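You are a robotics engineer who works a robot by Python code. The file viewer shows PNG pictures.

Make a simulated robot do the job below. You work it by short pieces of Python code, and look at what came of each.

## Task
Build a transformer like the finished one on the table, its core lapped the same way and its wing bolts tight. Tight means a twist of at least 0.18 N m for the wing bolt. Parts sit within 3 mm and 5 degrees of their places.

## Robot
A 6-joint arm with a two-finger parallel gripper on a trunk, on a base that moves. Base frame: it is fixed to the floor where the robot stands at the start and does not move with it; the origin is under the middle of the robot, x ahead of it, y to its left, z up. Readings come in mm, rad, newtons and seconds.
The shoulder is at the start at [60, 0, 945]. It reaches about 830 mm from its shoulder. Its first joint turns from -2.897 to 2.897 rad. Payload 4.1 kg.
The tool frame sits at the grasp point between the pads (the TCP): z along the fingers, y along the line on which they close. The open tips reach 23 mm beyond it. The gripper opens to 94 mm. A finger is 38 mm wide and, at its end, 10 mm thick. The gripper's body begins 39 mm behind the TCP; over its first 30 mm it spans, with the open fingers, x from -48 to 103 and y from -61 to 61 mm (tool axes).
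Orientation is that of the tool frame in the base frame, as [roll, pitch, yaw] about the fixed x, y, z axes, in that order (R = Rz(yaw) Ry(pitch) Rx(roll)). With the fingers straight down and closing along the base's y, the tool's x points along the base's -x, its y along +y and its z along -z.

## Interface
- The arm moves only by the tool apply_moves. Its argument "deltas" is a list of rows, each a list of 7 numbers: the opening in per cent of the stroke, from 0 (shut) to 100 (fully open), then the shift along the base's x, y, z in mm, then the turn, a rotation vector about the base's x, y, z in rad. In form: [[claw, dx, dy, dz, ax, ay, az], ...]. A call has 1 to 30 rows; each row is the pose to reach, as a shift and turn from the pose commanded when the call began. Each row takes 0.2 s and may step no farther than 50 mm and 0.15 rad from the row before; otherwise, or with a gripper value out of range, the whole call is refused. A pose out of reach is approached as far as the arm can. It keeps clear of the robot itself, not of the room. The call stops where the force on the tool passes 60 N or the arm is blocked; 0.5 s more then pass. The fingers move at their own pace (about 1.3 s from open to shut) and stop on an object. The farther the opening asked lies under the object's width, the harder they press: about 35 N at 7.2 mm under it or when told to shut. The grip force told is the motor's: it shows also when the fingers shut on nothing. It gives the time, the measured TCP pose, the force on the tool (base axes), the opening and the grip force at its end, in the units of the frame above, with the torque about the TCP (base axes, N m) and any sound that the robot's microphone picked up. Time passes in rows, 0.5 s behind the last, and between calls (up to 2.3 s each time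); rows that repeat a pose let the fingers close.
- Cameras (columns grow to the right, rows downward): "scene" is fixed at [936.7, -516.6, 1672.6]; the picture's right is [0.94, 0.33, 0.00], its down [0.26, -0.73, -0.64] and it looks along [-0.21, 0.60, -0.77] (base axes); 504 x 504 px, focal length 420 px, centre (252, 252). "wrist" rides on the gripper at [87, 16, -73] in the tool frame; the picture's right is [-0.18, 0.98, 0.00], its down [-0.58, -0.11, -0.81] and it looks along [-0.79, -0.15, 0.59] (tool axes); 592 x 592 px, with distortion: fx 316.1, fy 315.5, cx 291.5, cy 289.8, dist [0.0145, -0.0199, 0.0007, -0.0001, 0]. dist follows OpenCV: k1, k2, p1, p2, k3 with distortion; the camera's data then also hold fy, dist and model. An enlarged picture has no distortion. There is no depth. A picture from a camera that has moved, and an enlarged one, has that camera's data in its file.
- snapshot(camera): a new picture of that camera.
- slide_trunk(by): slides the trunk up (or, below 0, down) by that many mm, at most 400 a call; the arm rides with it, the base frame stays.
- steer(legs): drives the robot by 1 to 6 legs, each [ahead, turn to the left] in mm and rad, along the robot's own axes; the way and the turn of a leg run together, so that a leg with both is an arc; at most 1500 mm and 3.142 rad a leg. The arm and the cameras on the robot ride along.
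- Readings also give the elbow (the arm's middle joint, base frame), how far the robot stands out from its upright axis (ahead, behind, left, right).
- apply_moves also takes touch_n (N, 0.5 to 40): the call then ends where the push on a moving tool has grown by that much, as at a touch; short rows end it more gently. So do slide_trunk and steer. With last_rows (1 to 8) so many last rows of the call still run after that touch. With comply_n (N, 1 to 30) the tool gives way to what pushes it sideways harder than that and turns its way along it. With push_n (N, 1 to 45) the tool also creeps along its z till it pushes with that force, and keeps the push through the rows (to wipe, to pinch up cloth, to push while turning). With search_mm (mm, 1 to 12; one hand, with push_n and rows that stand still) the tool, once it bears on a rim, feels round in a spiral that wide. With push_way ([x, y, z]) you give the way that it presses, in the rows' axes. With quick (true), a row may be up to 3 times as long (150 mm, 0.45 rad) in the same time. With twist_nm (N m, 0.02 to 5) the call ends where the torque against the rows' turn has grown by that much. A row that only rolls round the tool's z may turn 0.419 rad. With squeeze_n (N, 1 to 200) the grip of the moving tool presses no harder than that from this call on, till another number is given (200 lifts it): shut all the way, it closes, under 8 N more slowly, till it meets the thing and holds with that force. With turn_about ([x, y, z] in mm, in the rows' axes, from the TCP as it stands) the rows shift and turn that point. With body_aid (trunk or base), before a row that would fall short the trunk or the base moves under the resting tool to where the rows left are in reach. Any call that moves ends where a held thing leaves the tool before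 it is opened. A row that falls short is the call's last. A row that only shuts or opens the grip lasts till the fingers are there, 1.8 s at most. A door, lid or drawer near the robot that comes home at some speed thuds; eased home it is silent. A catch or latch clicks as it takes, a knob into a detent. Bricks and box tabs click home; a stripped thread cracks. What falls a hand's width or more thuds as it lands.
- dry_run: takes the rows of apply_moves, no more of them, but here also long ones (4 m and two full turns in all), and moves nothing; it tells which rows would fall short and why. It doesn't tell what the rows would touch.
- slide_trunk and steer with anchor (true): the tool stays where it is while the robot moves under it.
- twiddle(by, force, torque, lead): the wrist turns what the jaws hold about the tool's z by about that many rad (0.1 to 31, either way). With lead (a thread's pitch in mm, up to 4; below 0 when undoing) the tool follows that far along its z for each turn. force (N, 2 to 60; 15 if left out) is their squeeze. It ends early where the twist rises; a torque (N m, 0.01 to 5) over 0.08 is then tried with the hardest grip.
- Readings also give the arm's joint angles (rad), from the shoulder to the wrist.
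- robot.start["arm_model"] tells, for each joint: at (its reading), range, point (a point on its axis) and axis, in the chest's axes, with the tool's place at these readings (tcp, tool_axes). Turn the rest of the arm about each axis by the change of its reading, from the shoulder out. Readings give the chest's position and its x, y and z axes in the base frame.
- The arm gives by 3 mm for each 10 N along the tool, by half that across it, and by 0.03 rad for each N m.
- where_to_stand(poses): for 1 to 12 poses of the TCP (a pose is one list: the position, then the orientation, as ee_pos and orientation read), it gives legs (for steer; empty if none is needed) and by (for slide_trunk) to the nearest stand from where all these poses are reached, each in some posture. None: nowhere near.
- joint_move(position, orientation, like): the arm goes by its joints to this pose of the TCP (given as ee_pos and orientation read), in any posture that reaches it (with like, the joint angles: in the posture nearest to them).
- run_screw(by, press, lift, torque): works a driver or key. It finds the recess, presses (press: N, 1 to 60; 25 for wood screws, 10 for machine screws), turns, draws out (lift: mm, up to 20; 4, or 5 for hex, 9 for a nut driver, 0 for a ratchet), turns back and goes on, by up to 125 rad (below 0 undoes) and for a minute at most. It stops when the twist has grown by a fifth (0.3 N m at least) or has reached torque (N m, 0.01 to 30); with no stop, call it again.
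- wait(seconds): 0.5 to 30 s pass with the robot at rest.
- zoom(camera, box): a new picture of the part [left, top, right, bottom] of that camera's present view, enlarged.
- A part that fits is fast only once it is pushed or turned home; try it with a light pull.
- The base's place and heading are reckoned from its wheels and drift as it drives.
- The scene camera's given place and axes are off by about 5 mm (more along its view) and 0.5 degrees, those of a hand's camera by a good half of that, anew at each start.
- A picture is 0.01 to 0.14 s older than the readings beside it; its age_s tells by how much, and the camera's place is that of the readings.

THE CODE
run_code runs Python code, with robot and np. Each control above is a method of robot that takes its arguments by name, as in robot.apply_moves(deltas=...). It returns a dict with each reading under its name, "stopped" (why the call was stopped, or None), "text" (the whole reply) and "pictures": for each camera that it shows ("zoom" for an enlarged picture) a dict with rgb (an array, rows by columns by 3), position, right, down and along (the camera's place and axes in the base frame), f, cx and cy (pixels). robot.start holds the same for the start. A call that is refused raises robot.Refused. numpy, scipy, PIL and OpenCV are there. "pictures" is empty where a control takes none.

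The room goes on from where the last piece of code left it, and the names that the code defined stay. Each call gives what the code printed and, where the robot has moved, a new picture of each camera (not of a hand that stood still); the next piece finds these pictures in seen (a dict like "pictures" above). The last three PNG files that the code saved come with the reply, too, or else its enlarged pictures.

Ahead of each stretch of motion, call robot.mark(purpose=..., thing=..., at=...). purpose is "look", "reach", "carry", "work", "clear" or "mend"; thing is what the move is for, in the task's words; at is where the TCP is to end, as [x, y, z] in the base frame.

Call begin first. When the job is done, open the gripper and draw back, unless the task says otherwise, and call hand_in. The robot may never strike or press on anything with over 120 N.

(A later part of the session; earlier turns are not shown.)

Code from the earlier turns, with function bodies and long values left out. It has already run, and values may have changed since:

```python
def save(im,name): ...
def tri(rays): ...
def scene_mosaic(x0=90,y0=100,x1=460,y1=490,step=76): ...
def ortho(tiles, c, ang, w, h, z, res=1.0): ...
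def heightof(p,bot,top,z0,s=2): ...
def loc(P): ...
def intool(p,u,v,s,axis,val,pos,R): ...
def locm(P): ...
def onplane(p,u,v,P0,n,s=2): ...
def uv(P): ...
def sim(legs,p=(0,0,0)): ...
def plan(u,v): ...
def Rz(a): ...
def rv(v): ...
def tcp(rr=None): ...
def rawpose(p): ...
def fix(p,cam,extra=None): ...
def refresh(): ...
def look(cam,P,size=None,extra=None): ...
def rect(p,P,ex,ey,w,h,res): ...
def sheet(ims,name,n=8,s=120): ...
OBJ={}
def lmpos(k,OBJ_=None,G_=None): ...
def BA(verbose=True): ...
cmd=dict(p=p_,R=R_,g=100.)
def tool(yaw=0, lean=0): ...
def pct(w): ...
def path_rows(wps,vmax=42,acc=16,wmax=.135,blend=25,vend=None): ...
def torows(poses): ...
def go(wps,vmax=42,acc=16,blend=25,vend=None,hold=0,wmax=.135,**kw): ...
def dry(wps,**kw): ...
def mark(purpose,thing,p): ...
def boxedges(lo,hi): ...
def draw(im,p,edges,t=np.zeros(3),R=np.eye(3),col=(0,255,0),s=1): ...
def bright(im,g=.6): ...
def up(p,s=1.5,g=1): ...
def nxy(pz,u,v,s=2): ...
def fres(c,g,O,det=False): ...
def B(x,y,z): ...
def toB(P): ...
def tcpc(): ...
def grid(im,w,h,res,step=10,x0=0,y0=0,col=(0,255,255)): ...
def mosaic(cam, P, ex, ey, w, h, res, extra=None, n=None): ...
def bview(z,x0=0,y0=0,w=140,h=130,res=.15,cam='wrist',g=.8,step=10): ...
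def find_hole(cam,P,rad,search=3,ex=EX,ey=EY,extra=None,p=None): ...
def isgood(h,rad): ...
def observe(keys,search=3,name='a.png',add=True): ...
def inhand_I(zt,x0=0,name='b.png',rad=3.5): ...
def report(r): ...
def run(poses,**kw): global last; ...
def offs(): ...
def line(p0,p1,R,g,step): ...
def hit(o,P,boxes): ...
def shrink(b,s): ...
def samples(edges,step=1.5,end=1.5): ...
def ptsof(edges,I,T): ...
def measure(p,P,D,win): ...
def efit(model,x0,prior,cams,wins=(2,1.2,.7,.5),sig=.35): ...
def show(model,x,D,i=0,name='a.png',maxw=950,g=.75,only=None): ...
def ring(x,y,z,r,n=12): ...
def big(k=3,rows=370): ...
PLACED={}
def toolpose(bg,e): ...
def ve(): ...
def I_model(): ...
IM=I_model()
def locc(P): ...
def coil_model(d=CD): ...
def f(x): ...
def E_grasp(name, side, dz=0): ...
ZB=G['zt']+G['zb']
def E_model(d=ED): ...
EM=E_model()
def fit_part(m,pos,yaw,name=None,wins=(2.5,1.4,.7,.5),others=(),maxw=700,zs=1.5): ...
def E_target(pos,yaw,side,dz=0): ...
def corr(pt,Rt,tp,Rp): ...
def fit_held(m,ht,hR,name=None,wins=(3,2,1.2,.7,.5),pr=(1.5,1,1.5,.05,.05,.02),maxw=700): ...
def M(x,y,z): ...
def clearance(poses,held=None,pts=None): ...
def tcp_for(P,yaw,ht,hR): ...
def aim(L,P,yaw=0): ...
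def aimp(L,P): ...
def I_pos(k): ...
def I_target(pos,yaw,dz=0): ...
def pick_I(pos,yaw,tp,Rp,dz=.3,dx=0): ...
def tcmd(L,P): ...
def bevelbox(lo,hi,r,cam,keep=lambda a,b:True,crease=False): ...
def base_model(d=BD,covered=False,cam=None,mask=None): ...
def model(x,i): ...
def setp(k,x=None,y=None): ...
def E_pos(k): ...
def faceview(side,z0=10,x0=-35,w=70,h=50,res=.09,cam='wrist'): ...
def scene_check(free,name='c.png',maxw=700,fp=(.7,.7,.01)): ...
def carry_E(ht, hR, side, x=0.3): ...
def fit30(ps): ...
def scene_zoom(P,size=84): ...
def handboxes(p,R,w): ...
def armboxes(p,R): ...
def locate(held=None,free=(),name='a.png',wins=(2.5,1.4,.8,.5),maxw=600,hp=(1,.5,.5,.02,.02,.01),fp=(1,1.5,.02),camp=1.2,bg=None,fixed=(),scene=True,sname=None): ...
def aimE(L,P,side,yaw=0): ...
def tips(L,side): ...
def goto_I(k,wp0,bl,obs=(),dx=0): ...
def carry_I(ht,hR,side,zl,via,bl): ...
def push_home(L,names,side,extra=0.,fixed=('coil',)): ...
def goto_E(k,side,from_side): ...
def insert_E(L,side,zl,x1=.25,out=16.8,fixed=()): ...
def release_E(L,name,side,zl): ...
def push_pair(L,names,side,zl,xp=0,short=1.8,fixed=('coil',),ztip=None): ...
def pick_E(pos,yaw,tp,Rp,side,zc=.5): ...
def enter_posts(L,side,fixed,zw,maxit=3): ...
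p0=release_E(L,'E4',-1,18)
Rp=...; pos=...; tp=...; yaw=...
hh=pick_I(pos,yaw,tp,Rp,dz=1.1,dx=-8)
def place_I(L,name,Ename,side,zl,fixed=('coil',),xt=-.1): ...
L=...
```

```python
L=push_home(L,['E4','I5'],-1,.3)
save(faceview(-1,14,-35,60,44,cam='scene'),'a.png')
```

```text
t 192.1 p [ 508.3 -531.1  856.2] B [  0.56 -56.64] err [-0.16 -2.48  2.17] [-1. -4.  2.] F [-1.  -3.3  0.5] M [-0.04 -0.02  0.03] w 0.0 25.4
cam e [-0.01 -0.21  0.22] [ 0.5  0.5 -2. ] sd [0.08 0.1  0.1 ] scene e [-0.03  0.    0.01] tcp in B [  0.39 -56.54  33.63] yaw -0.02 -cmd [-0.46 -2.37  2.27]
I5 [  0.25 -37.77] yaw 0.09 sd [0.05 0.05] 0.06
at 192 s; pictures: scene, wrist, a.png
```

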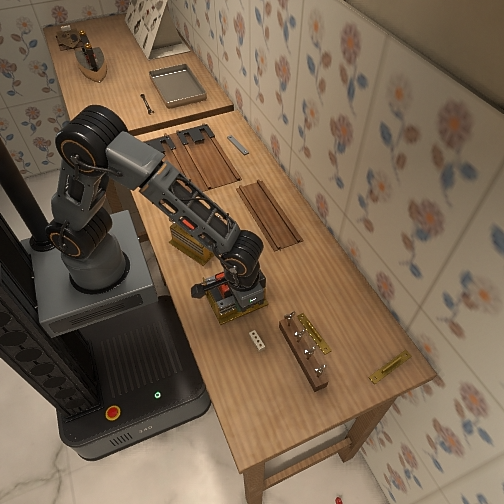

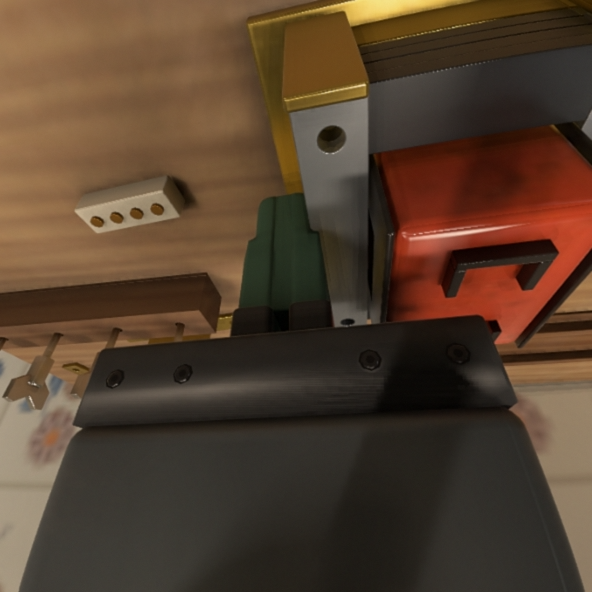

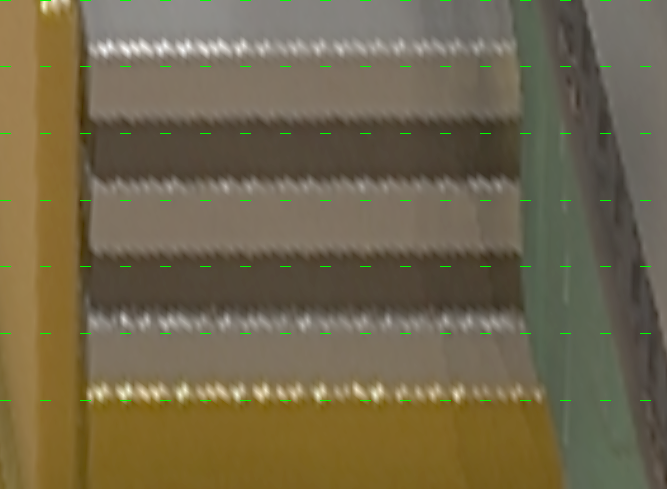

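```python
for k in('E2','I3','E4'): setp(k,y=-37.7)
setp('I1',y=-38.3)
for k in('I2','E3','I4'): setp(k,y=39.)
pos,yaw,tp,Rp=goto_E('Ec',1,-1)
scene_check(['I4','I5','E4','coil'],None)
```

```text
26 clear (np.float64(18.1), 'f+', 7)
t 197.6 p [500.95 198.05 855.  ] B [ 30.05 671.95] err [-1.27 -0.58  1.61] [-0. -6.  1.] F [ 0.1  0.1 -0.4] M [ 0.04 -0.01 -0.01] w 30.0 0.1
part shift [ 1.38 -0.91 -2.3 ] [-0.1  -0.03  0.1 ] sd [0.04 0.04 0.1 ]
corner in E [32.96 -0.17 16.33]
scene: base shift [ 0.13  0.13 -0.11] 0.01
  I4 [-0.36 38.75] yaw 0.16 sd [0.05 0.06]
  I5 [  0.16 -37.68] yaw 0.14 sd [0.05 0.06]
  E4 [  0.5  -37.27] yaw 0.14 sd [0.07 0.09]
  coil [0.6  0.12] yaw -0.08 sd [0.06 0.06]
at 198 s; pictures: scene, wrist, a.png
```

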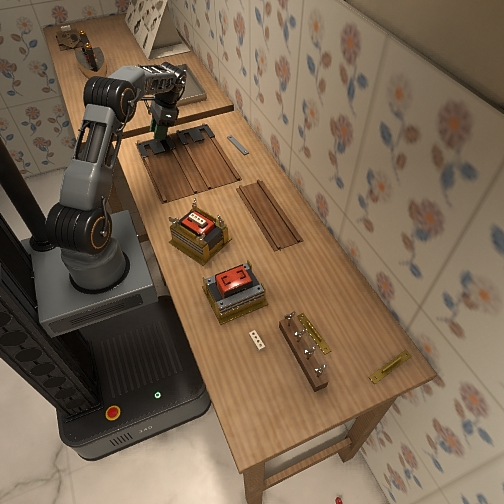

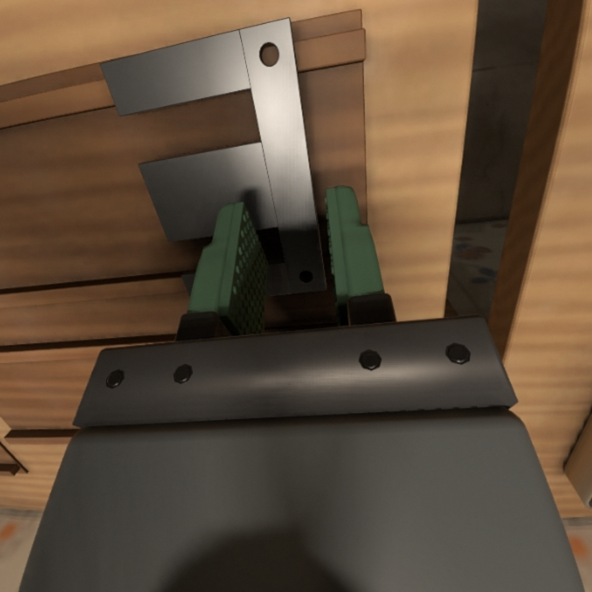

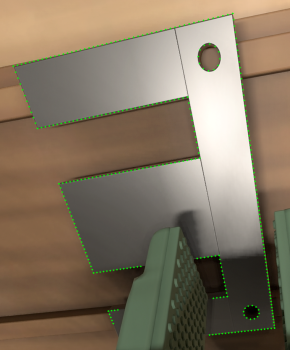

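```python
setp('I4',y=38.75);setp('I5',y=-37.7)
_tips=tips
hh=pick_E(pos,yaw,tp,Rp,1,zc=1.)
if hh:
    ht,hR=hh;run(fit30(carry_E(ht,hR,1,x=-.3)))
    L=locate((EM,ht,hR),fixed=['coil','I5','I4'],hp=(.7,.5,.7,.02,.02,.01),maxw=450);print('tips',tips(L,1))
```

```text
t 199.0 p [502.06 198.8  839.6 ] B [ 31.19 672.64] err [-1.26 -0.05  1.49] [-6. -2.  3.] F [-0.6  0.4  0.3] M [ 0.01 -0.01 -0.07] w 30.0 0.0
part shift [-2.09  2.08  2.71] [ 0.1  -0.04  0.06] sd [0.04 0.04 0.09]
corner in E [34.02  0.02  0.11]
t 200.0 p [502.06 198.94 839.7 ] B [ 31.2  672.78] err [-1.27  0.1   1.59] [-7.  0.  5.] F [ 0.2 -0.4  0.5] M [-0.    0.04  0.  ] w 18.5 35.2
    ['mean force: [-0.09, 0.02, 0.68]']
part shift [-0.06 -0.04  0.32] [0.01 0.01 0.06] sd [0.04 0.04 0.09]
corner in E [34.08  0.12 -0.1 ]
24 clear (np.float64(9.3), 'part', 20)
t 205.1 p [ 525.36 -375.92  891.6 ] B [25.43 97.48] err [-0.41 -1.34  1.25] [ 4. -2. -2.] F [ 0.4 -0.2 -1.7] M [ 0.11 -0.06  0.  ] w 18.5 34.9
cam e [ 0.4  -0.53  1.92] [3.2 2.  2.6] sd [0.14 0.15 0.11] scene e [-0.06 -0.04  0.04] tcp in B [25.88 97.48 71.48] yaw -0.1 -cmd [-0.02 -1.32  3.8 ]
held in B [-0.4  97.36 42.52] deg [ 0.45 -0.06 -0.06] | slip [-0.13 -0.08  0.31] [ 0.04 -0.19  0.06]
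tips -0.4708001145979443
at 205 s; pictures: scene, wrist, a.png
```

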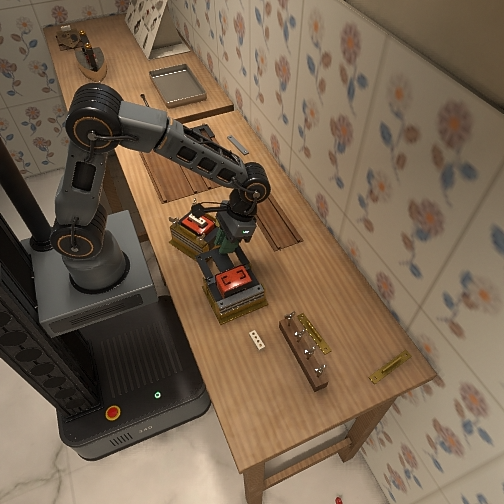

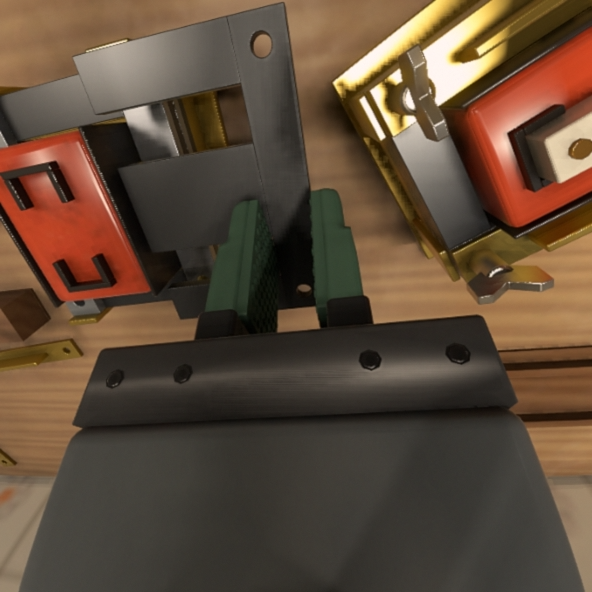

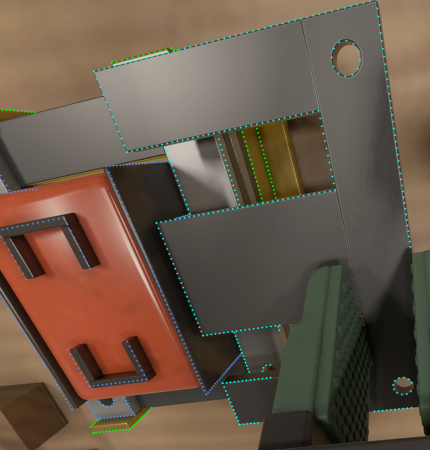

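```python
def enter_posts(L,side,fixed,zw,maxit=3,xt=-.25):
    kw=dict(fixed=fixed,hp=(.5,.3,.5,.01,.01,.005),name=None)
    for it in range(maxit):
        e=tips(L,side)-xt
        if it>0 and abs(e)<.35: break
        p0=cmd['p'].copy();dz=min(0,37.2-L['P'][2]) if it==0 else -.1
        a=p0+Rz(OBJ['B'][2])@[0 if abs(e)<.25 else -e*(.55 if it==0 and e<0 else .9),side*98.6-L['P'][1] if abs(side*98.6-L['P'][1])>1.5 else 0,dz]
        run(line(p0,a,cmd['R'],0.,2.8),touch_n=2.5)
        L=locate((EM,L['ht'],L['hR']),**kw);print('tips',tips(L,side))
    if abs(tips(L,side)-xt)>=.45: print('NOT ALIGNED');return L,False
    p0=cmd['p'].copy();a=p0+[0,0,zw-L['P'][2]]
    r=run(line(p0,p0+[0,0,-3],cmd['R'],0.,1.5)+line(p0+[0,0,-3],a,cmd['R'],0.,3.5),touch_n=2.5)
    L=locate((EM,L['ht'],L['hR']),free=['coil'],fixed=[f for f in fixed if f!='coil'],hp=(.7,.4,.7,.02,.02,.01),fp=(.3,.3,.005),maxw=450);c=PLACED['coil']
    L['win']=c[1]-side*28*c[4];print('tips',tips(L,side),'window',L['win'])
    return L,not r['stopped']
L,ok=enter_posts(L,1,['coil','I5','I4'],28.5)
```

```text
t 205.9 p [ 525.51 -376.19  886.9 ] B [25.56 97.2 ] err [-0.26 -1.61  1.87] [-2. -0. -2.] F [ 0.6 -0.3 -2.9] M [ 0.09 -0.07 -0.08] w 18.5 35.3
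cam e [ 0.41 -0.32  0.72] [ 0.7 -1.1  1.4] sd [0.14 0.13 0.1 ] scene e [-0.05 -0.03  0.04] tcp in B [25.95 97.79 65.33] yaw -0.18 -cmd [ 0.05 -1.    2.97]
held in B [-0.28 97.48 36.46] deg [-0.01 -0.09 -0.16] | slip [ 0.05  0.03 -0.12] [ 0.07  0.07 -0.01]
tips -0.44284499542073846
t 207.0 p [ 527.07 -376.57  878.6 ] B [27.11 96.74] err [ 1.3  -1.99  1.53] [-2.  2. -2.] F [-0.1  0.6 -3.2] M [ 0.11 -0.07  0.01] w 18.5 35.0
cam e [-0.32 -0.41  2.48] [3.1 0.9 1.8] sd [0.16 0.14 0.11] scene e [-0.06 -0.    0.18] tcp in B [25.78 97.93 58.69] yaw -0.14 -cmd [-0.13 -0.87  4.29]
held in B [-0.61 97.57 29.56] deg [-0.07 -0.3  -0.07] | slip [-0.08 -0.11  0.34] [-0.23 -0.38  0.04]
coil [0.86 0.44] yaw -0.06 sd [0.04 0.04] 0.06
tips -0.6889270063343438 window 0.8901847973544234
at 207 s; pictures: scene, wrist, a.png
```

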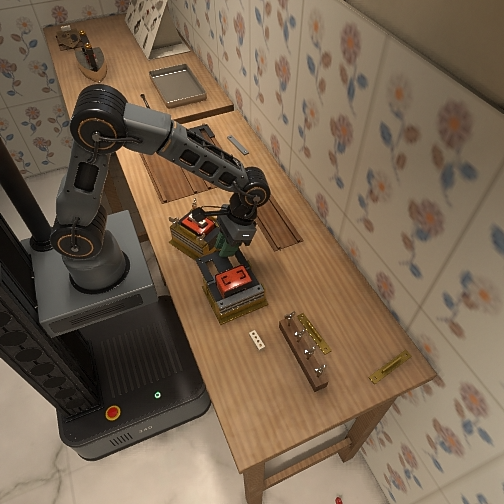

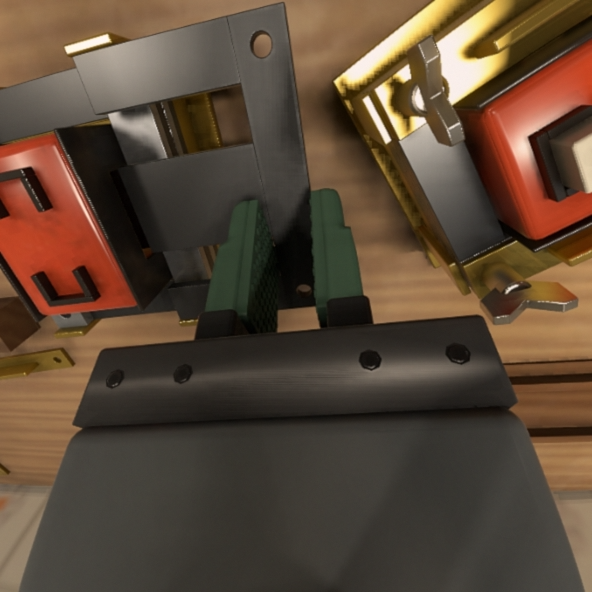

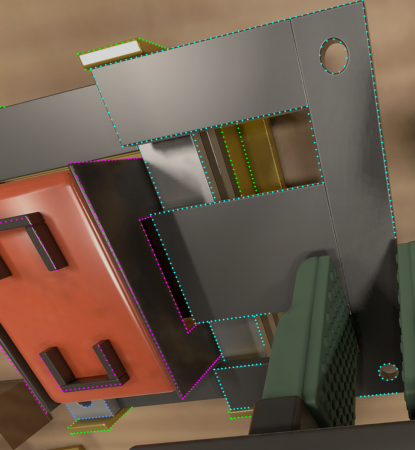

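```python
L=insert_E(L,1,24.4,x1=.4,out=16.5,fixed=['I5'])
```

```text
t 210.7 p [ 529.35 -417.53  875.  ] B [27.32 55.72] err [ 0.54 -0.38  1.09] [-3. -1. -1.] F [-0.1  0.9 -1. ] M [ 0.02 -0.1   0.  ] w 18.5 34.7
    ['stopped in row 14: the force on the tool changed by as much as was asked; the commanded pose now lies on the r']
cam e [ 1.47 -0.04  0.28] [ 4.7 -1.5  0.5] sd [0.15 0.13 0.09] scene e [-0.05  0.    0.11] tcp in B [26.67 54.58 54.27] yaw -0.16 -cmd [-0.13 -1.55  3.03]
held in B [ 0.51 54.38 25.14] deg [ 0.2  -0.25 -0.12] | slip [-0.05  0.11 -0.15] [ 0.19  0.29 -0.04]
coil [0.9 0.4] yaw -0.1 sd [0.04 0.05] 0.06
at 211 s; pictures: scene, wrist, a.png
```

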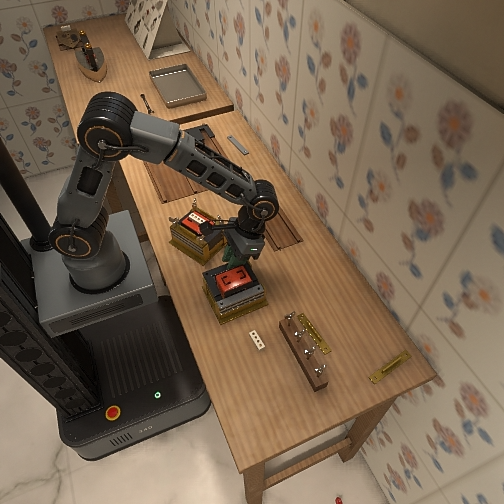

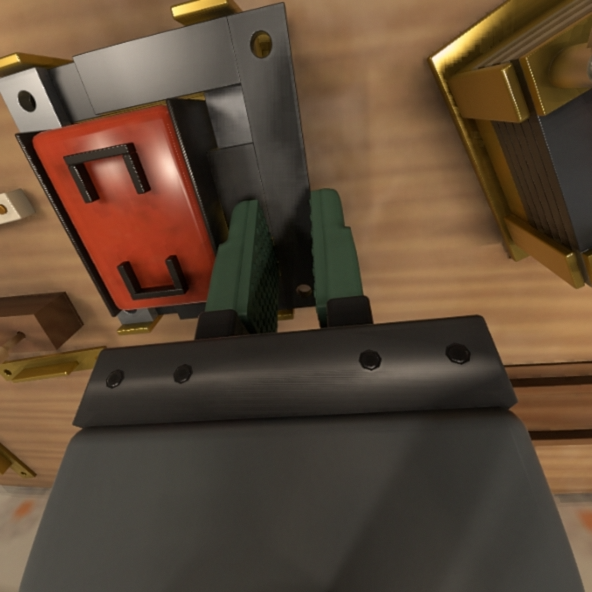

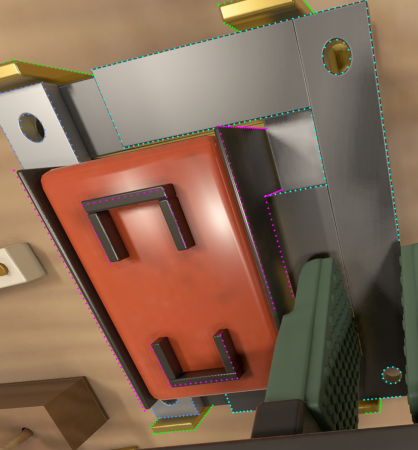

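```python
p0=release_E(L,'E5',1,24)
pos,yaw,tp,Rp=goto_I('If',lambda pt,Rt:[(p0+[0,2,62],None,pct(23)),(pt+[-70,-120,85],tool(-1.0),pct(30)),(pt+[-5,-4,25],Rt)],[20,70,14],dx=0)
scene_check(['I5','E5','coil'],None)
```

```text
t 211.5 p [ 528.29 -417.49  876.8 ] B [26.26 55.81] err [-0.52 -0.34  2.89] [-3. -2. -3.] F [ 0.1 -0.1  1.2] M [ 0.01 -0.02  0.  ] w 22.3 0.0
    ['mean force: [0.46, 0.63, -0.26]']
clear (np.float64(16.2), 'f+', 0)
t 215.6 p [735.61  83.32 848.9 ] B [258.61 545.51] err [-0.01 -1.    2.15] [-2.  0.  3.] F [-0.9  0.3  0. ] M [ 0.01  0.01 -0.01] w 29.5 0.0
part shift [ 0.75 -1.41 -1.46] [-0.01 -0.01  0.06] sd [0.04 0.13 0.2 ]
scene: base shift [0.07 0.03 0.01] 0.01
  I5 [  0.18 -37.66] yaw 0.14 sd [0.05 0.06]
  E5 [ 0.42 54.51] yaw -0.06 sd [0.06 0.06]
  coil [0.74 0.03] yaw -0.2 sd [0.06 0.06]
at 216 s; pictures: scene, wrist, a.png
```

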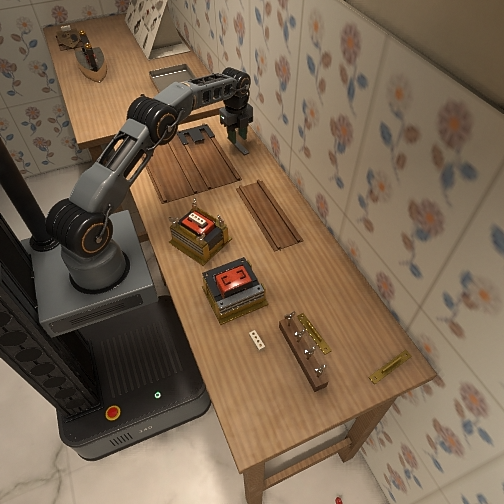

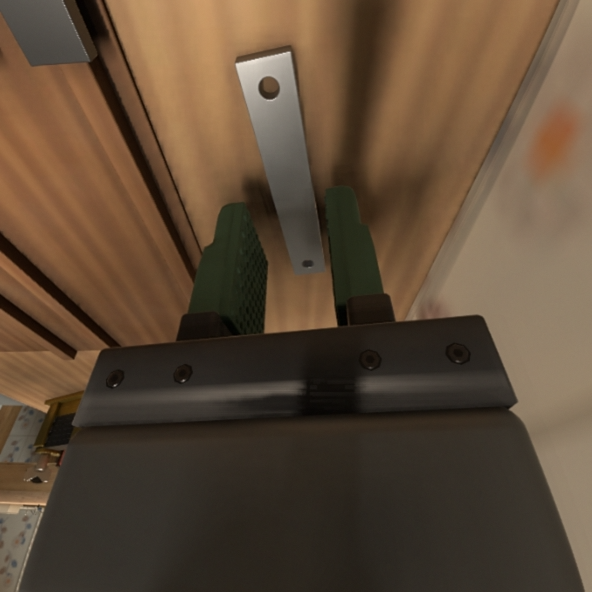

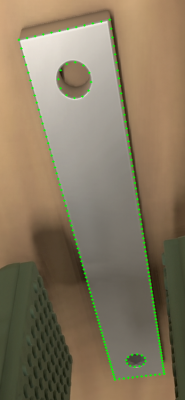

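```python
hh=pick_I(pos,yaw,tp,Rp,dz=1.1)
if hh:
    ht,hR=hh;hR=hR@Rz(.004)
    carry_I(ht,hR,1,30,lambda p2,R1:[(cmd['p']+[-10,-12,50],None),(cmd['p']+[-90,-190,118],tool(-.7)),(p2+[20,30,58],R1),(p2+[0,1,26],R1)],[22,70,26,12])
    L=locate((IM,ht,hR),free=['E5'],fixed=['coil'],hp=(.5,.3,.4,.01,.01,.01),fp=(.7,1,.01),maxw=450)
```

```text
t 216.6 p [735.68  81.06 823.2 ] B [258.57 543.25] err [-0.38 -2.13  3.87] [-4. -5. -3.] F [-0.1 -0.7  2.2] M [0.01 0.09 0.01] w 29.5 0.3
part shift [-1.97 -0.18  0.94] [-0.14 -0.    0.04] sd [0.04 0.15 0.19]
part in tool [-0.14 -0.6  24.19]
t 217.6 p [735.17  81.54 823.4 ] B [258.09 543.76] err [-0.89 -1.65  4.07] [-2. -4. -3.] F [-1.  -0.2  5.8] M [-0.06  0.01 -0.04] w 18.2 27.7
    ['mean force: [-0.29, -0.09, 4.18]']
21 clear (np.float64(13.3), 'f-', 15)
t 222.2 p [ 502.97 -415.53  884.8 ] B [ 1.07 59.05] err [ 1.28 -1.39  1.94] [-4.  2. -4.] F [-0.1 -0.4 -1.8] M [ 0.01 -0.01  0.  ] w 18.1 27.7
cam e [-0.49 -0.15  1.68] [ 0.5 -2.9 -1.4] sd [0.1  0.13 0.13] scene e [-0.02  0.15  0.02] tcp in B [-0.74 59.87 63.53] yaw -0.47 -cmd [-0.6  -0.63  3.34]
held in B [-0.93 59.71 39.66] deg [-0.18  0.04 -0.25] | slip [ 0.33 -0.1  -0.31] [-0.03  0.05 -0.01]
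E5 [ 0.58 54.51] yaw -0.1 sd [0.05 0.06] 0.05
at 222 s; pictures: scene, wrist, b.png, a.png
```

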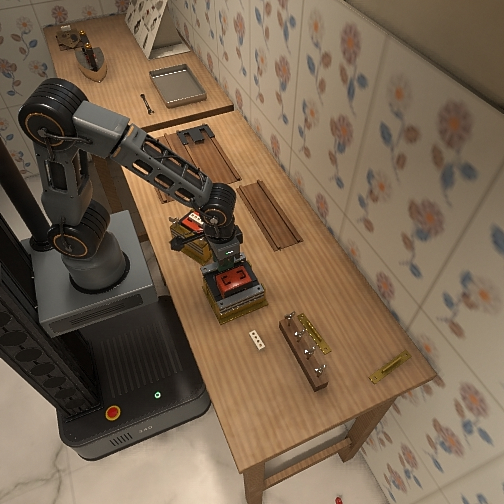

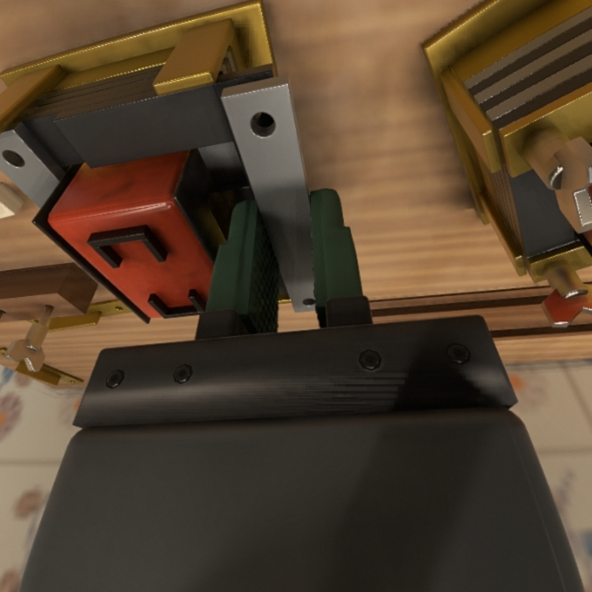

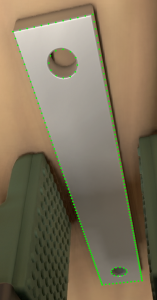

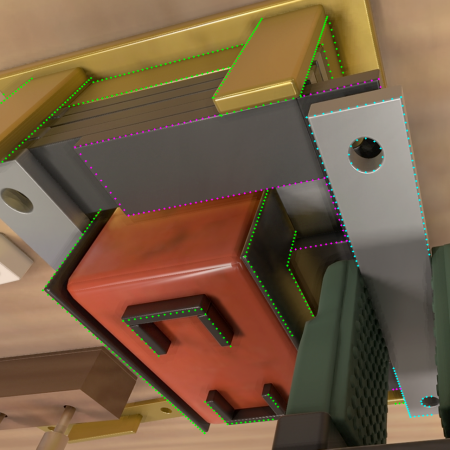

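```python
L=place_I(L,'I6','E5',1,30,xt=0.05)
if abs(L['P'][0])<.7 and abs(L['P'][2]-30)<2 and abs(L['P'][1])<57: L=push_pair(L,['E5','I6'],1,30,xp=2,ztip=17.5)
```

```text
t 223.5 p [ 502.96 -419.77  876.4 ] B [ 0.85 54.81] err [ 0.42 -0.47  2.89] [-3. -2. -4.] F [-0.6  1.   2.2] M [0.07 0.   0.02] w 18.1 27.2
cam e [-0.08 -0.55  1.11] [ 0.4 -0.6 -2.3] sd [0.09 0.13 0.12] scene e [-0.03  0.11  0.05] tcp in B [-0.1  54.47 54.45] yaw -0.54 -cmd [-0.55 -0.84  3.61]
held in B [-0.39 54.35 30.72] deg [-0.12  0.03 -0.33] | slip [ 0.13  0.01 -0.14] [-0.    0.06 -0.01]
E5 [ 0.51 54.36] yaw -0.03 sd [0.06 0.06] 0.07
t 224.5 p [ 503.03 -419.7   876.3 ] B [ 0.92 54.88] err [ 0.49 -0.4   2.79] [-3. -0. -4.] F [0.3 0.8 2.3] M [-0.01  0.05  0.03] w 22.0 0.0
    ['mean force: [-0.34, 0.89, 2.59]']
t 225.9 p [ 503.61 -397.61  886.3 ] B [ 2.61 76.91] err [ 0.13 -1.28  1.24] [-4. -1. -1.] F [-0.6  0.4  0.2] M [ 0.01 -0.02 -0.03] w 0.0 25.2
t 228.6 p [ 504.79 -417.24  863.1 ] B [ 2.8  57.25] err [ 0.4  -2.87  3.04] [-2. -1. -1.] F [0.8 1.  0.6] M [0.01 0.01 0.01] w 0.0 25.4
cam e [-1.13  1.33  1.69] [-2.7 -1.2 -1.3] sd [0.11 0.12 0.12] scene e [-0.04  0.07  0.06] tcp in B [ 1.85 59.85 40.93] yaw -0.06 -cmd [-0.69 -0.29  3.54]
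I6 [-0.3  40.26] yaw -0.05 sd [0.05 0.11] 0.14
at 229 s; pictures: scene, wrist, a.png
```

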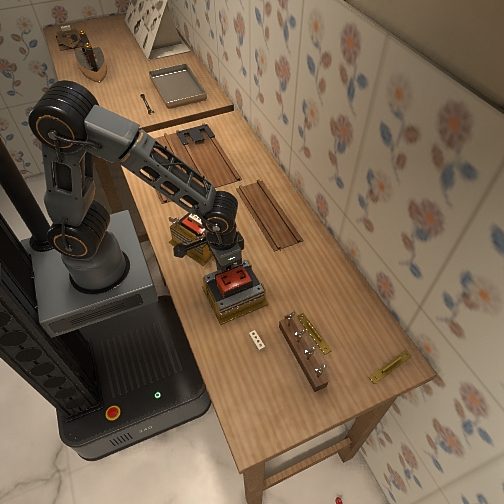

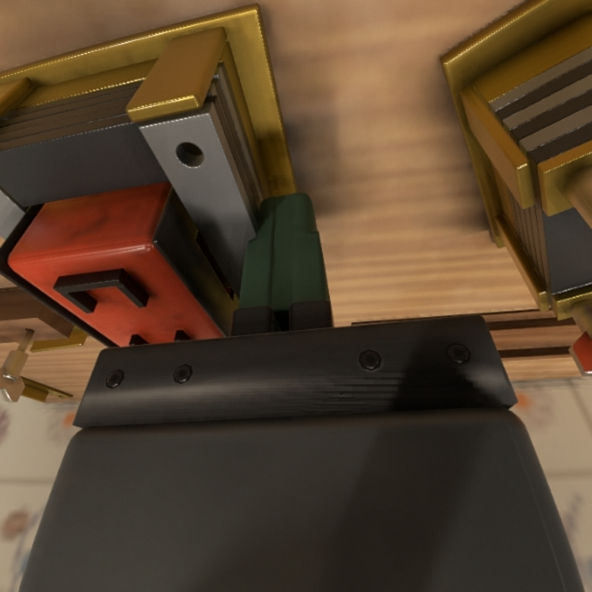

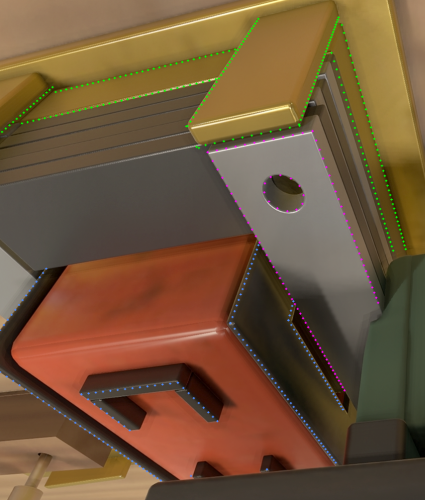

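```python
Rb=Rz(OBJ['B'][2]);p0=cmd['p'].copy();R0=cmd['R'];Rn=rv(Rb[:,0]*-.043)@R0
a=p0+Rb@[0,.2,0];b=p0+Rb@[0,-1.55,0]
r=run([(a,Rn,0.),((a+b)/2,Rn,0.),(b,Rn,0.)],touch_n=16)
setp('I6',y=38.5);setp('E5',y=38.5)
L=locate(free=['I6','coil'],fp=(.7,.7,.01),name=None)
save(faceview(1,16,-35,60,56),'a.png');print(toB(fix(L['bg'],'wrist',L['e'])['position'])-[0,0,ZB])
```

```text
t 229.5 p [ 504.87 -417.31  862.9 ] B [ 2.87 57.18] err [ 0.4  -1.39  2.84] [-2. -4. -1.] F [-0.7  1.9  0.3] M [ 0.04 -0.03 -0.02] w 0.0 25.4
cam e [ 0.62  1.39 -0.16] [ 1.2 -1.  -2.9] sd [0.11 0.11 0.12] scene e [-0.1  -0.05  0.07] tcp in B [ 2.26 58.46 38.64] yaw -0.18 -cmd [-0.29 -0.13  1.26]
I6 [-0.64 39.44] yaw 0.14 sd [0.05 0.12] 0.15
coil [0.94 0.14] yaw -0.25 sd [0.05 0.06] 0.06
[-90.1   78.77 113.21]
at 229 s; pictures: scene, wrist, a.png
```

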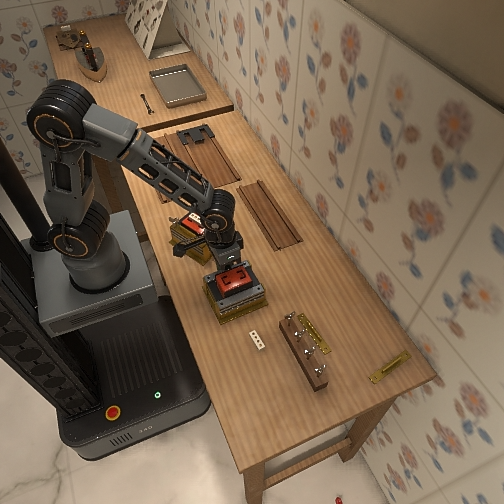

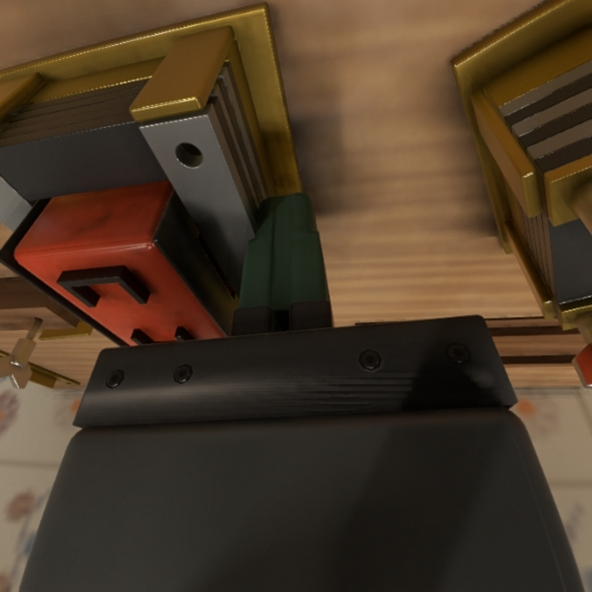

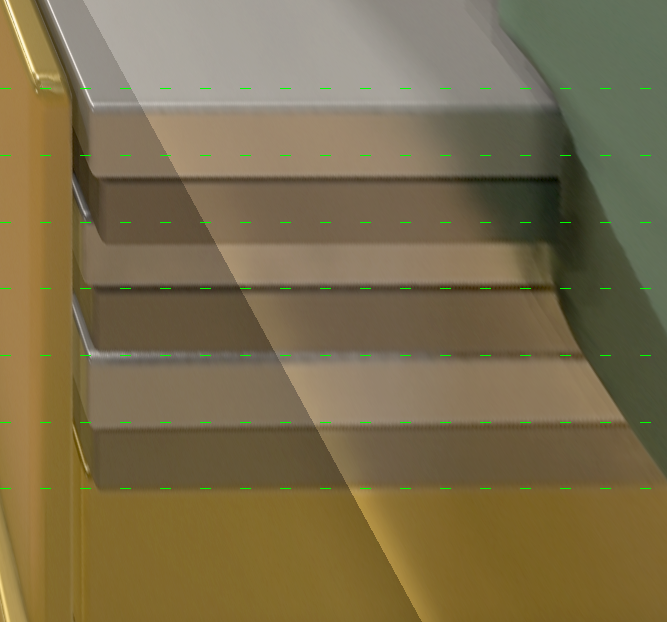

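```python
p0=cmd['p'].copy();r=run([(p0+Rb@[0,-.75,0],cmd['R'],0.)])
L=locate(free=['I6','coil'],fp=(.7,.7,.01),name=None)
save(faceview(1,16,-35,60,46),'a.png')
```

```text
t 229.7 p [ 504.94 -417.38  862.9 ] B [ 2.94 57.11] err [ 0.43 -0.71  2.84] [-2. -4. -1.] F [-1.3  3.3  1. ] M [ 0.09 -0.02 -0.03] w 0.0 25.2
cam e [ 0.93  0.96 -0.09] [ 1.5 -0.2 -2.8] sd [0.11 0.11 0.12] scene e [-0.11 -0.05  0.07] tcp in B [ 2.49 57.97 38.72] yaw -0.18 -cmd [-0.06  0.13  1.33]
I6 [-0.55 38.98] yaw 0.13 sd [0.05 0.12] 0.14
coil [0.94 0.14] yaw -0.21 sd [0.05 0.06] 0.06
at 230 s; pictures: scene, wrist, a.png
```

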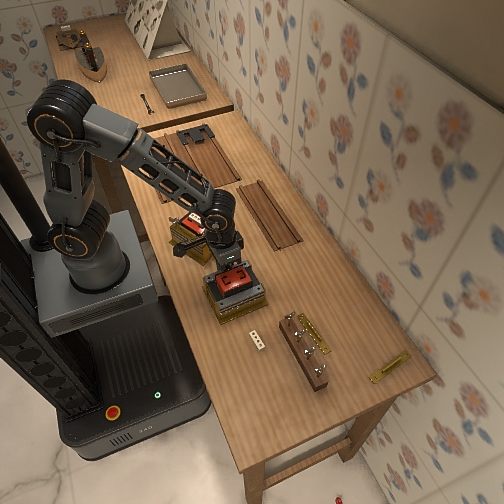

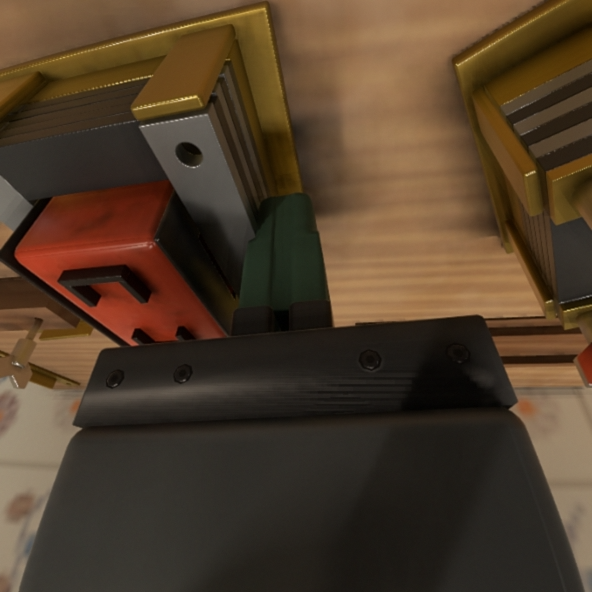

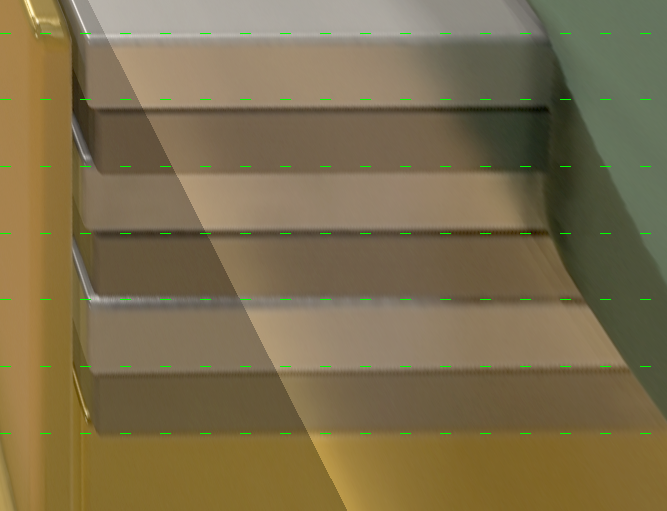

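```python
setp('I6',y=38.7);setp('E5',y=38.65)
for k in('I2','E3','I4'): setp(k,y=38.45)
cmdR=cmd['R']
pos,yaw,tp,Rp=goto_E('Ef',-1,1)
scene_check(['I5','I6','E5','coil'],None)
a=faceview(-1,14,0,130,44,.14,cam='scene');save(a,'b.png')
```

```text
28 clear (np.float64(19.0), 'f+', 1)
t 235.7 p [593.45 208.18 854.6 ] B [122.94 677.39] err [ 1.33 -0.06  1.21] [ 2.  3. -2.] F [ 0.1 -0.1  0.3] M [ 0.   -0.01  0.02] w 29.8 0.1
part shift [ 0.07 -1.02 -1.56] [ 0.07 -0.04 -0.01] sd [0.03 0.03 0.09]
corner in E [-33.72   0.15  15.05]
scene: base shift [ 0.17  0.13 -0.15] -0.02
  I5 [  0.12 -37.85] yaw 0.14 sd [0.05 0.06]
  I6 [-0.44 38.98] yaw 0.1 sd [0.05 0.06]
  E5 [ 0.34 38.04] yaw 0.16 sd [0.08 0.07]
  coil [0.59 0.06] yaw -0.11 sd [0.06 0.06]
at 236 s; pictures: scene, wrist, a.png, b.png
```

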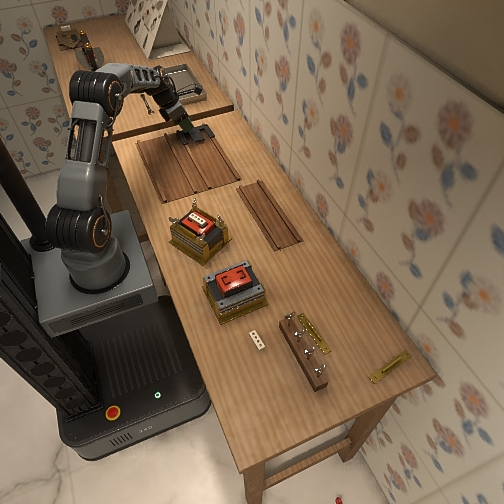

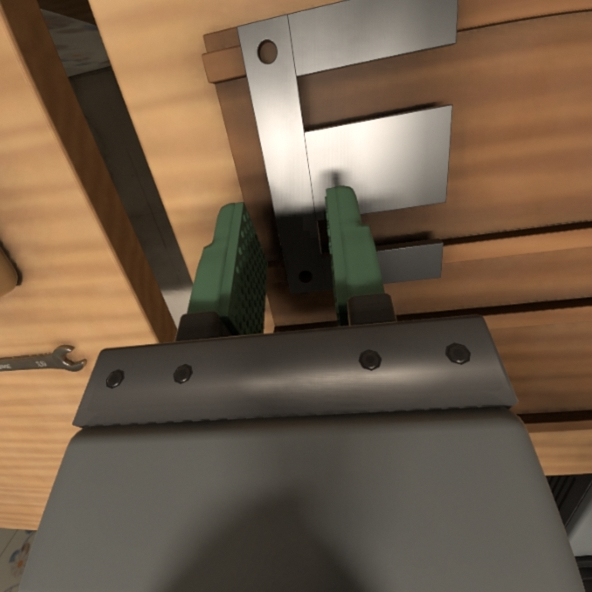

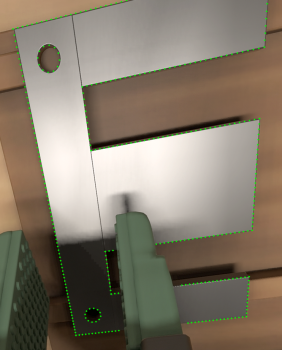

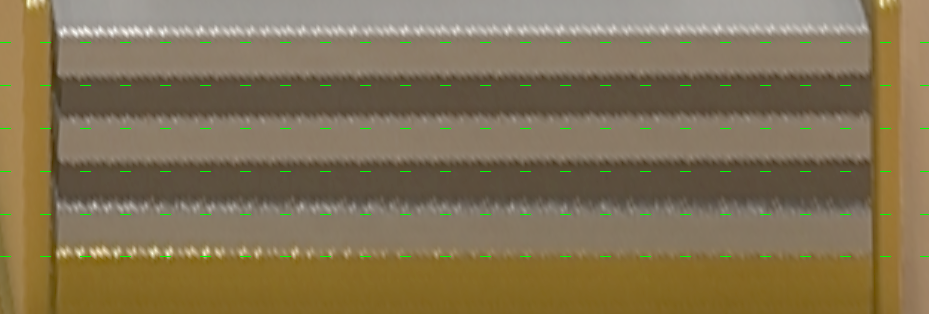

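```python
setp('I5',y=-37.8);setp('I6',y=38.8)
hh=pick_E(pos,yaw,tp,Rp,-1,zc=1.6)
if hh:
    ht,hR=hh;run(fit30(carry_E(ht,hR,-1,x=.2)))
    L=locate((EM,ht,hR),fixed=['coil','I5','I6'],hp=(.7,.5,.7,.02,.02,.01),maxw=450);print('tips',tips(L,-1))
```

```text
t 237.1 p [592.04 207.99 840.7 ] B [121.53 677.28] err [ 0.23 -0.23  0.73] [1. 1. 1.] F [0.3 0.4 0.6] M [0.01 0.02 0.01] w 29.8 0.0
part shift [-0.21 -0.64  0.92] [-0.06 -0.07  0.  ] sd [0.03 0.03 0.09]
corner in E [-33.99  -0.44   1.36]
t 238.1 p [592.11 208.21 841.1 ] B [121.6  677.49] err [ 0.29 -0.02  1.13] [1. 1. 1.] F [0.3 0.2 0.4] M [ 0.01 -0.06 -0.02] w 18.3 34.9
    ['mean force: [-0.06, -0.19, 0.37]']
part shift [-0.01 -0.17  0.44] [ 0.17 -0.08  0.  ] sd [0.04 0.04 0.09]
corner in E [-34.03   0.07   1.31]
31 clear (np.float64(9.6), 'part', 27)
t 244.5 p [ 534.45 -573.08  893.6 ] B [ 24.55 -99.89] err [-1.68 -1.37  1.86] [-4. -3.  0.] F [-0.9  0.5 -2.5] M [-0.05 -0.06  0.03] w 18.3 35.4
cam e [-0.39 -0.36  0.74] [-0.4 -2.7  0.9] sd [0.15 0.15 0.13] scene e [-0.16 -0.11 -0.04] tcp in B [  25.83 -100.04   71.55] yaw -0.09 -cmd [-0.47 -1.44  2.48]
held in B [ -0.11 -99.99  41.16] deg [-0.29  0.35 -0.1 ] | slip [-0.05  0.01  0.16] [-0.5   0.02  0.  ]
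tips -0.011711293758647962
at 245 s; pictures: scene, wrist, a.png
```

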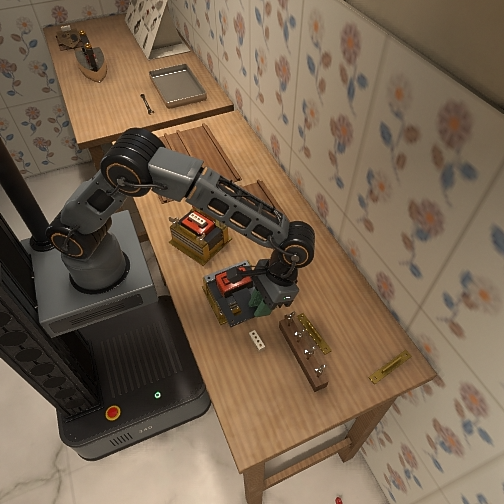

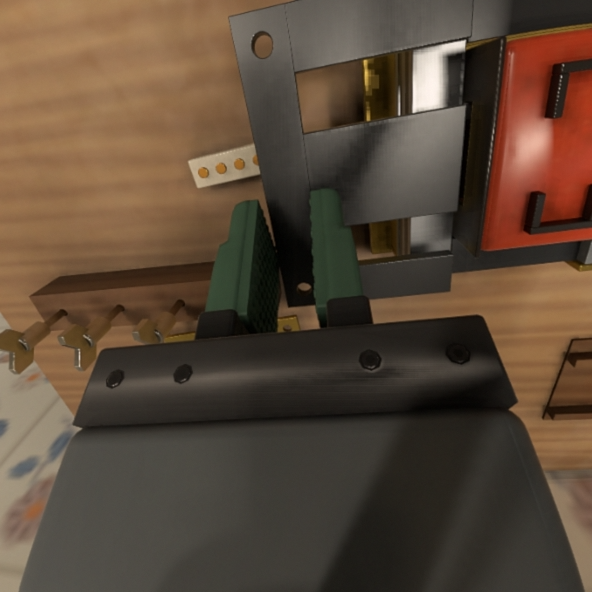

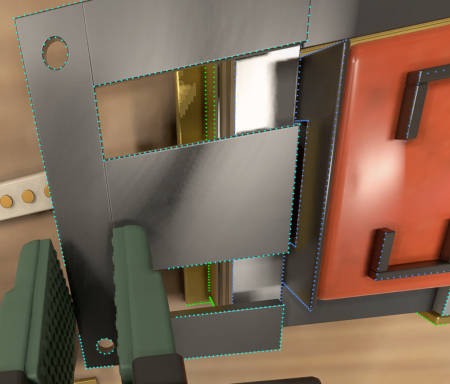

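```python
L,ok=enter_posts(L,-1,['coil','I5','I6'],31.0,xt=-.45)
def tipz(L): 
    R=L['R']@L['hR'];t=L['p']+L['R']@L['ht'];return np.array([(t+R@[x,-66.5,0])[2]-ZB for x in(-57,-19,19,57)])
print(tipz(L))
```

```text
t 245.2 p [ 536.01 -573.03  889.  ] B [ 26.11 -99.92] err [ 0.27 -1.31  1.22] [-4. -3.  0.] F [ 0.6 -0.1 -3.3] M [-0.08 -0.1   0.  ] w 18.3 35.3
cam e [ 0.11 -0.44  1.96] [-0.6 -2.6  0.4] sd [0.15 0.17 0.14] scene e [-0.16 -0.05 -0.05] tcp in B [  25.89 -100.42   68.39] yaw -0.07 -cmd [-0.02 -1.82  3.28]
held in B [  -0.01 -100.41   37.95] deg [-0.17  0.47 -0.06] | slip [-0.03 -0.04  0.02] [0.14 0.09 0.01]
tips 0.05059673992293269
t 245.8 p [ 535.15 -572.92  890.6 ] B [ 25.26 -99.76] err [-0.04 -2.97  2.92] [-5. -5. -0.] F [ 0.8 -0.8 -3.3] M [-0.06 -0.04  0.02] w 18.3 34.8
cam e [-1.08  0.7   0.68] [-0.4 -1.2 -1. ] sd [0.18 0.18 0.14] scene e [-0.14 -0.06 -0.05] tcp in B [ 25.27 -98.97  67.34] yaw -0.06 -cmd [-0.19 -2.17  2.33]
held in B [ -0.77 -98.94  37.02] deg [-0.1   0.34 -0.11] | slip [ 0.09  0.06 -0.03] [-0.02 -0.02 -0.06]
tips -0.6556699702814882
t 246.8 p [ 535.78 -570.21  883.2 ] B [ 26.02 -97.09] err [ 0.58 -0.27  1.54] [-2. -2. -1.] F [-0.8  0.9 -3.3] M [-0.04 -0.04  0.02] w 18.3 34.9
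cam e [-0.61 -0.3   1.24] [ 0.1 -2.1 -1. ] sd [0.18 0.18 0.14] scene e [-0.16 -0.04 -0.09] tcp in B [ 25.37 -98.66  61.53] yaw -0.05 -cmd [-0.09 -1.86  2.54]
held in B [ -0.6  -98.57  31.14] deg [-0.38  0.26 -0.16] | slip [-0.03 -0.01  0.01] [-0.14 -0.17 -0.06]
coil [0.78 0.07] yaw -0.2 sd [0.05 0.05] 0.08
tips -0.43520955479145407 window 0.6814877923809093
[31.85 31.68 31.51 31.34]
at 247 s; pictures: scene, wrist, a.png
```

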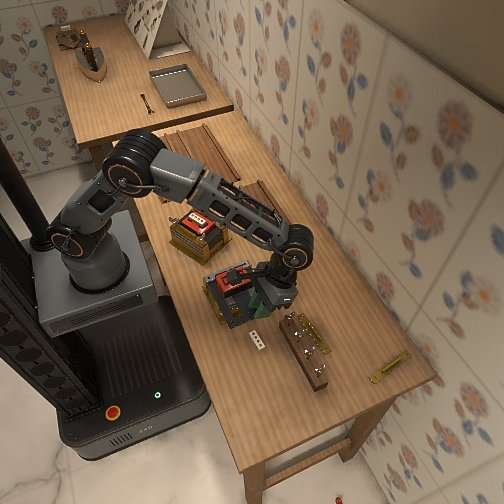

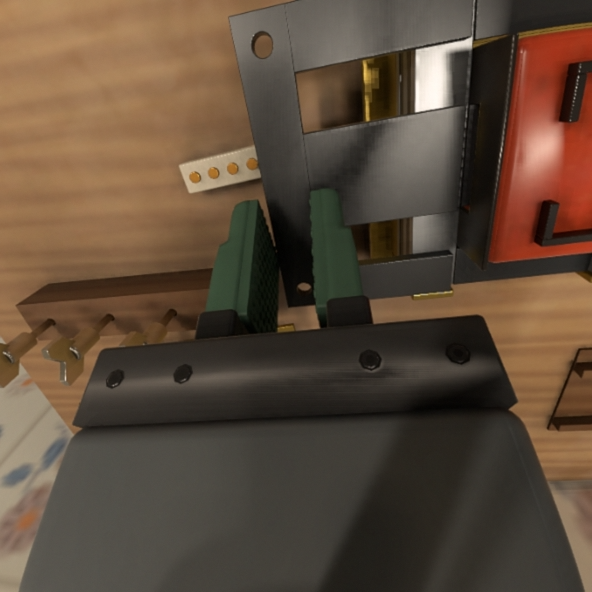

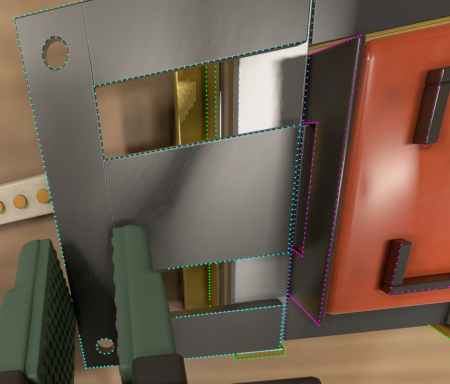

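```python
p0=cmd['p'].copy();a=p0+Rb@[.55,1.2,-.6];b=p0+Rb@[.7,2.2,-1.0]
r=run([(a,cmd['R'],0.),(b,cmd['R'],0.)],touch_n=3)
L=locate((EM,L['ht'],L['hR']),fixed=['coil','I5','I6'],hp=(.5,.3,.5,.01,.01,.005),name=None);print('tips',tips(L,-1),tipz(L))
```

```text
t 247.7 p [ 536.08 -568.43  883.6 ] B [ 26.41 -95.33] err [ 0.29 -0.72  2.94] [-2.  0.  2.] F [ 0.5 -1.2 -2.6] M [-0.06  0.01  0.04] w 18.3 35.0
cam e [-0.52  0.35  0.59] [ 0.5 -1.5  0.4] sd [0.18 0.17 0.13] scene e [-0.16 -0.07 -0.06] tcp in B [ 25.51 -96.58  60.96] yaw -0.0 -cmd [-0.65 -1.99  2.98]
held in B [ -0.55 -96.52  30.71] deg [-0.3   0.08 -0.05] | slip [-0.03  0.01 -0.03] [0.08 0.08 0.06]
tips -0.4993931276475292 [31.14 31.09 31.03 30.98]
at 248 s; pictures: scene, wrist, a.png
```

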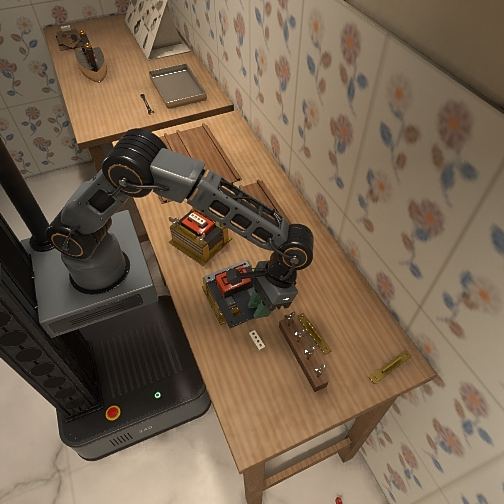

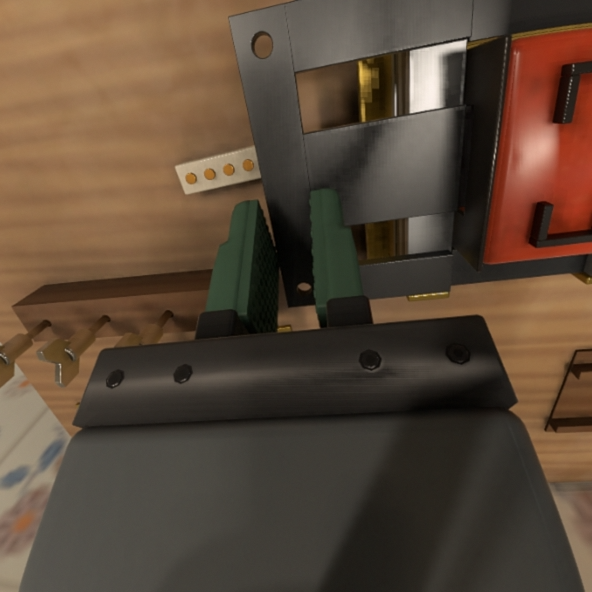

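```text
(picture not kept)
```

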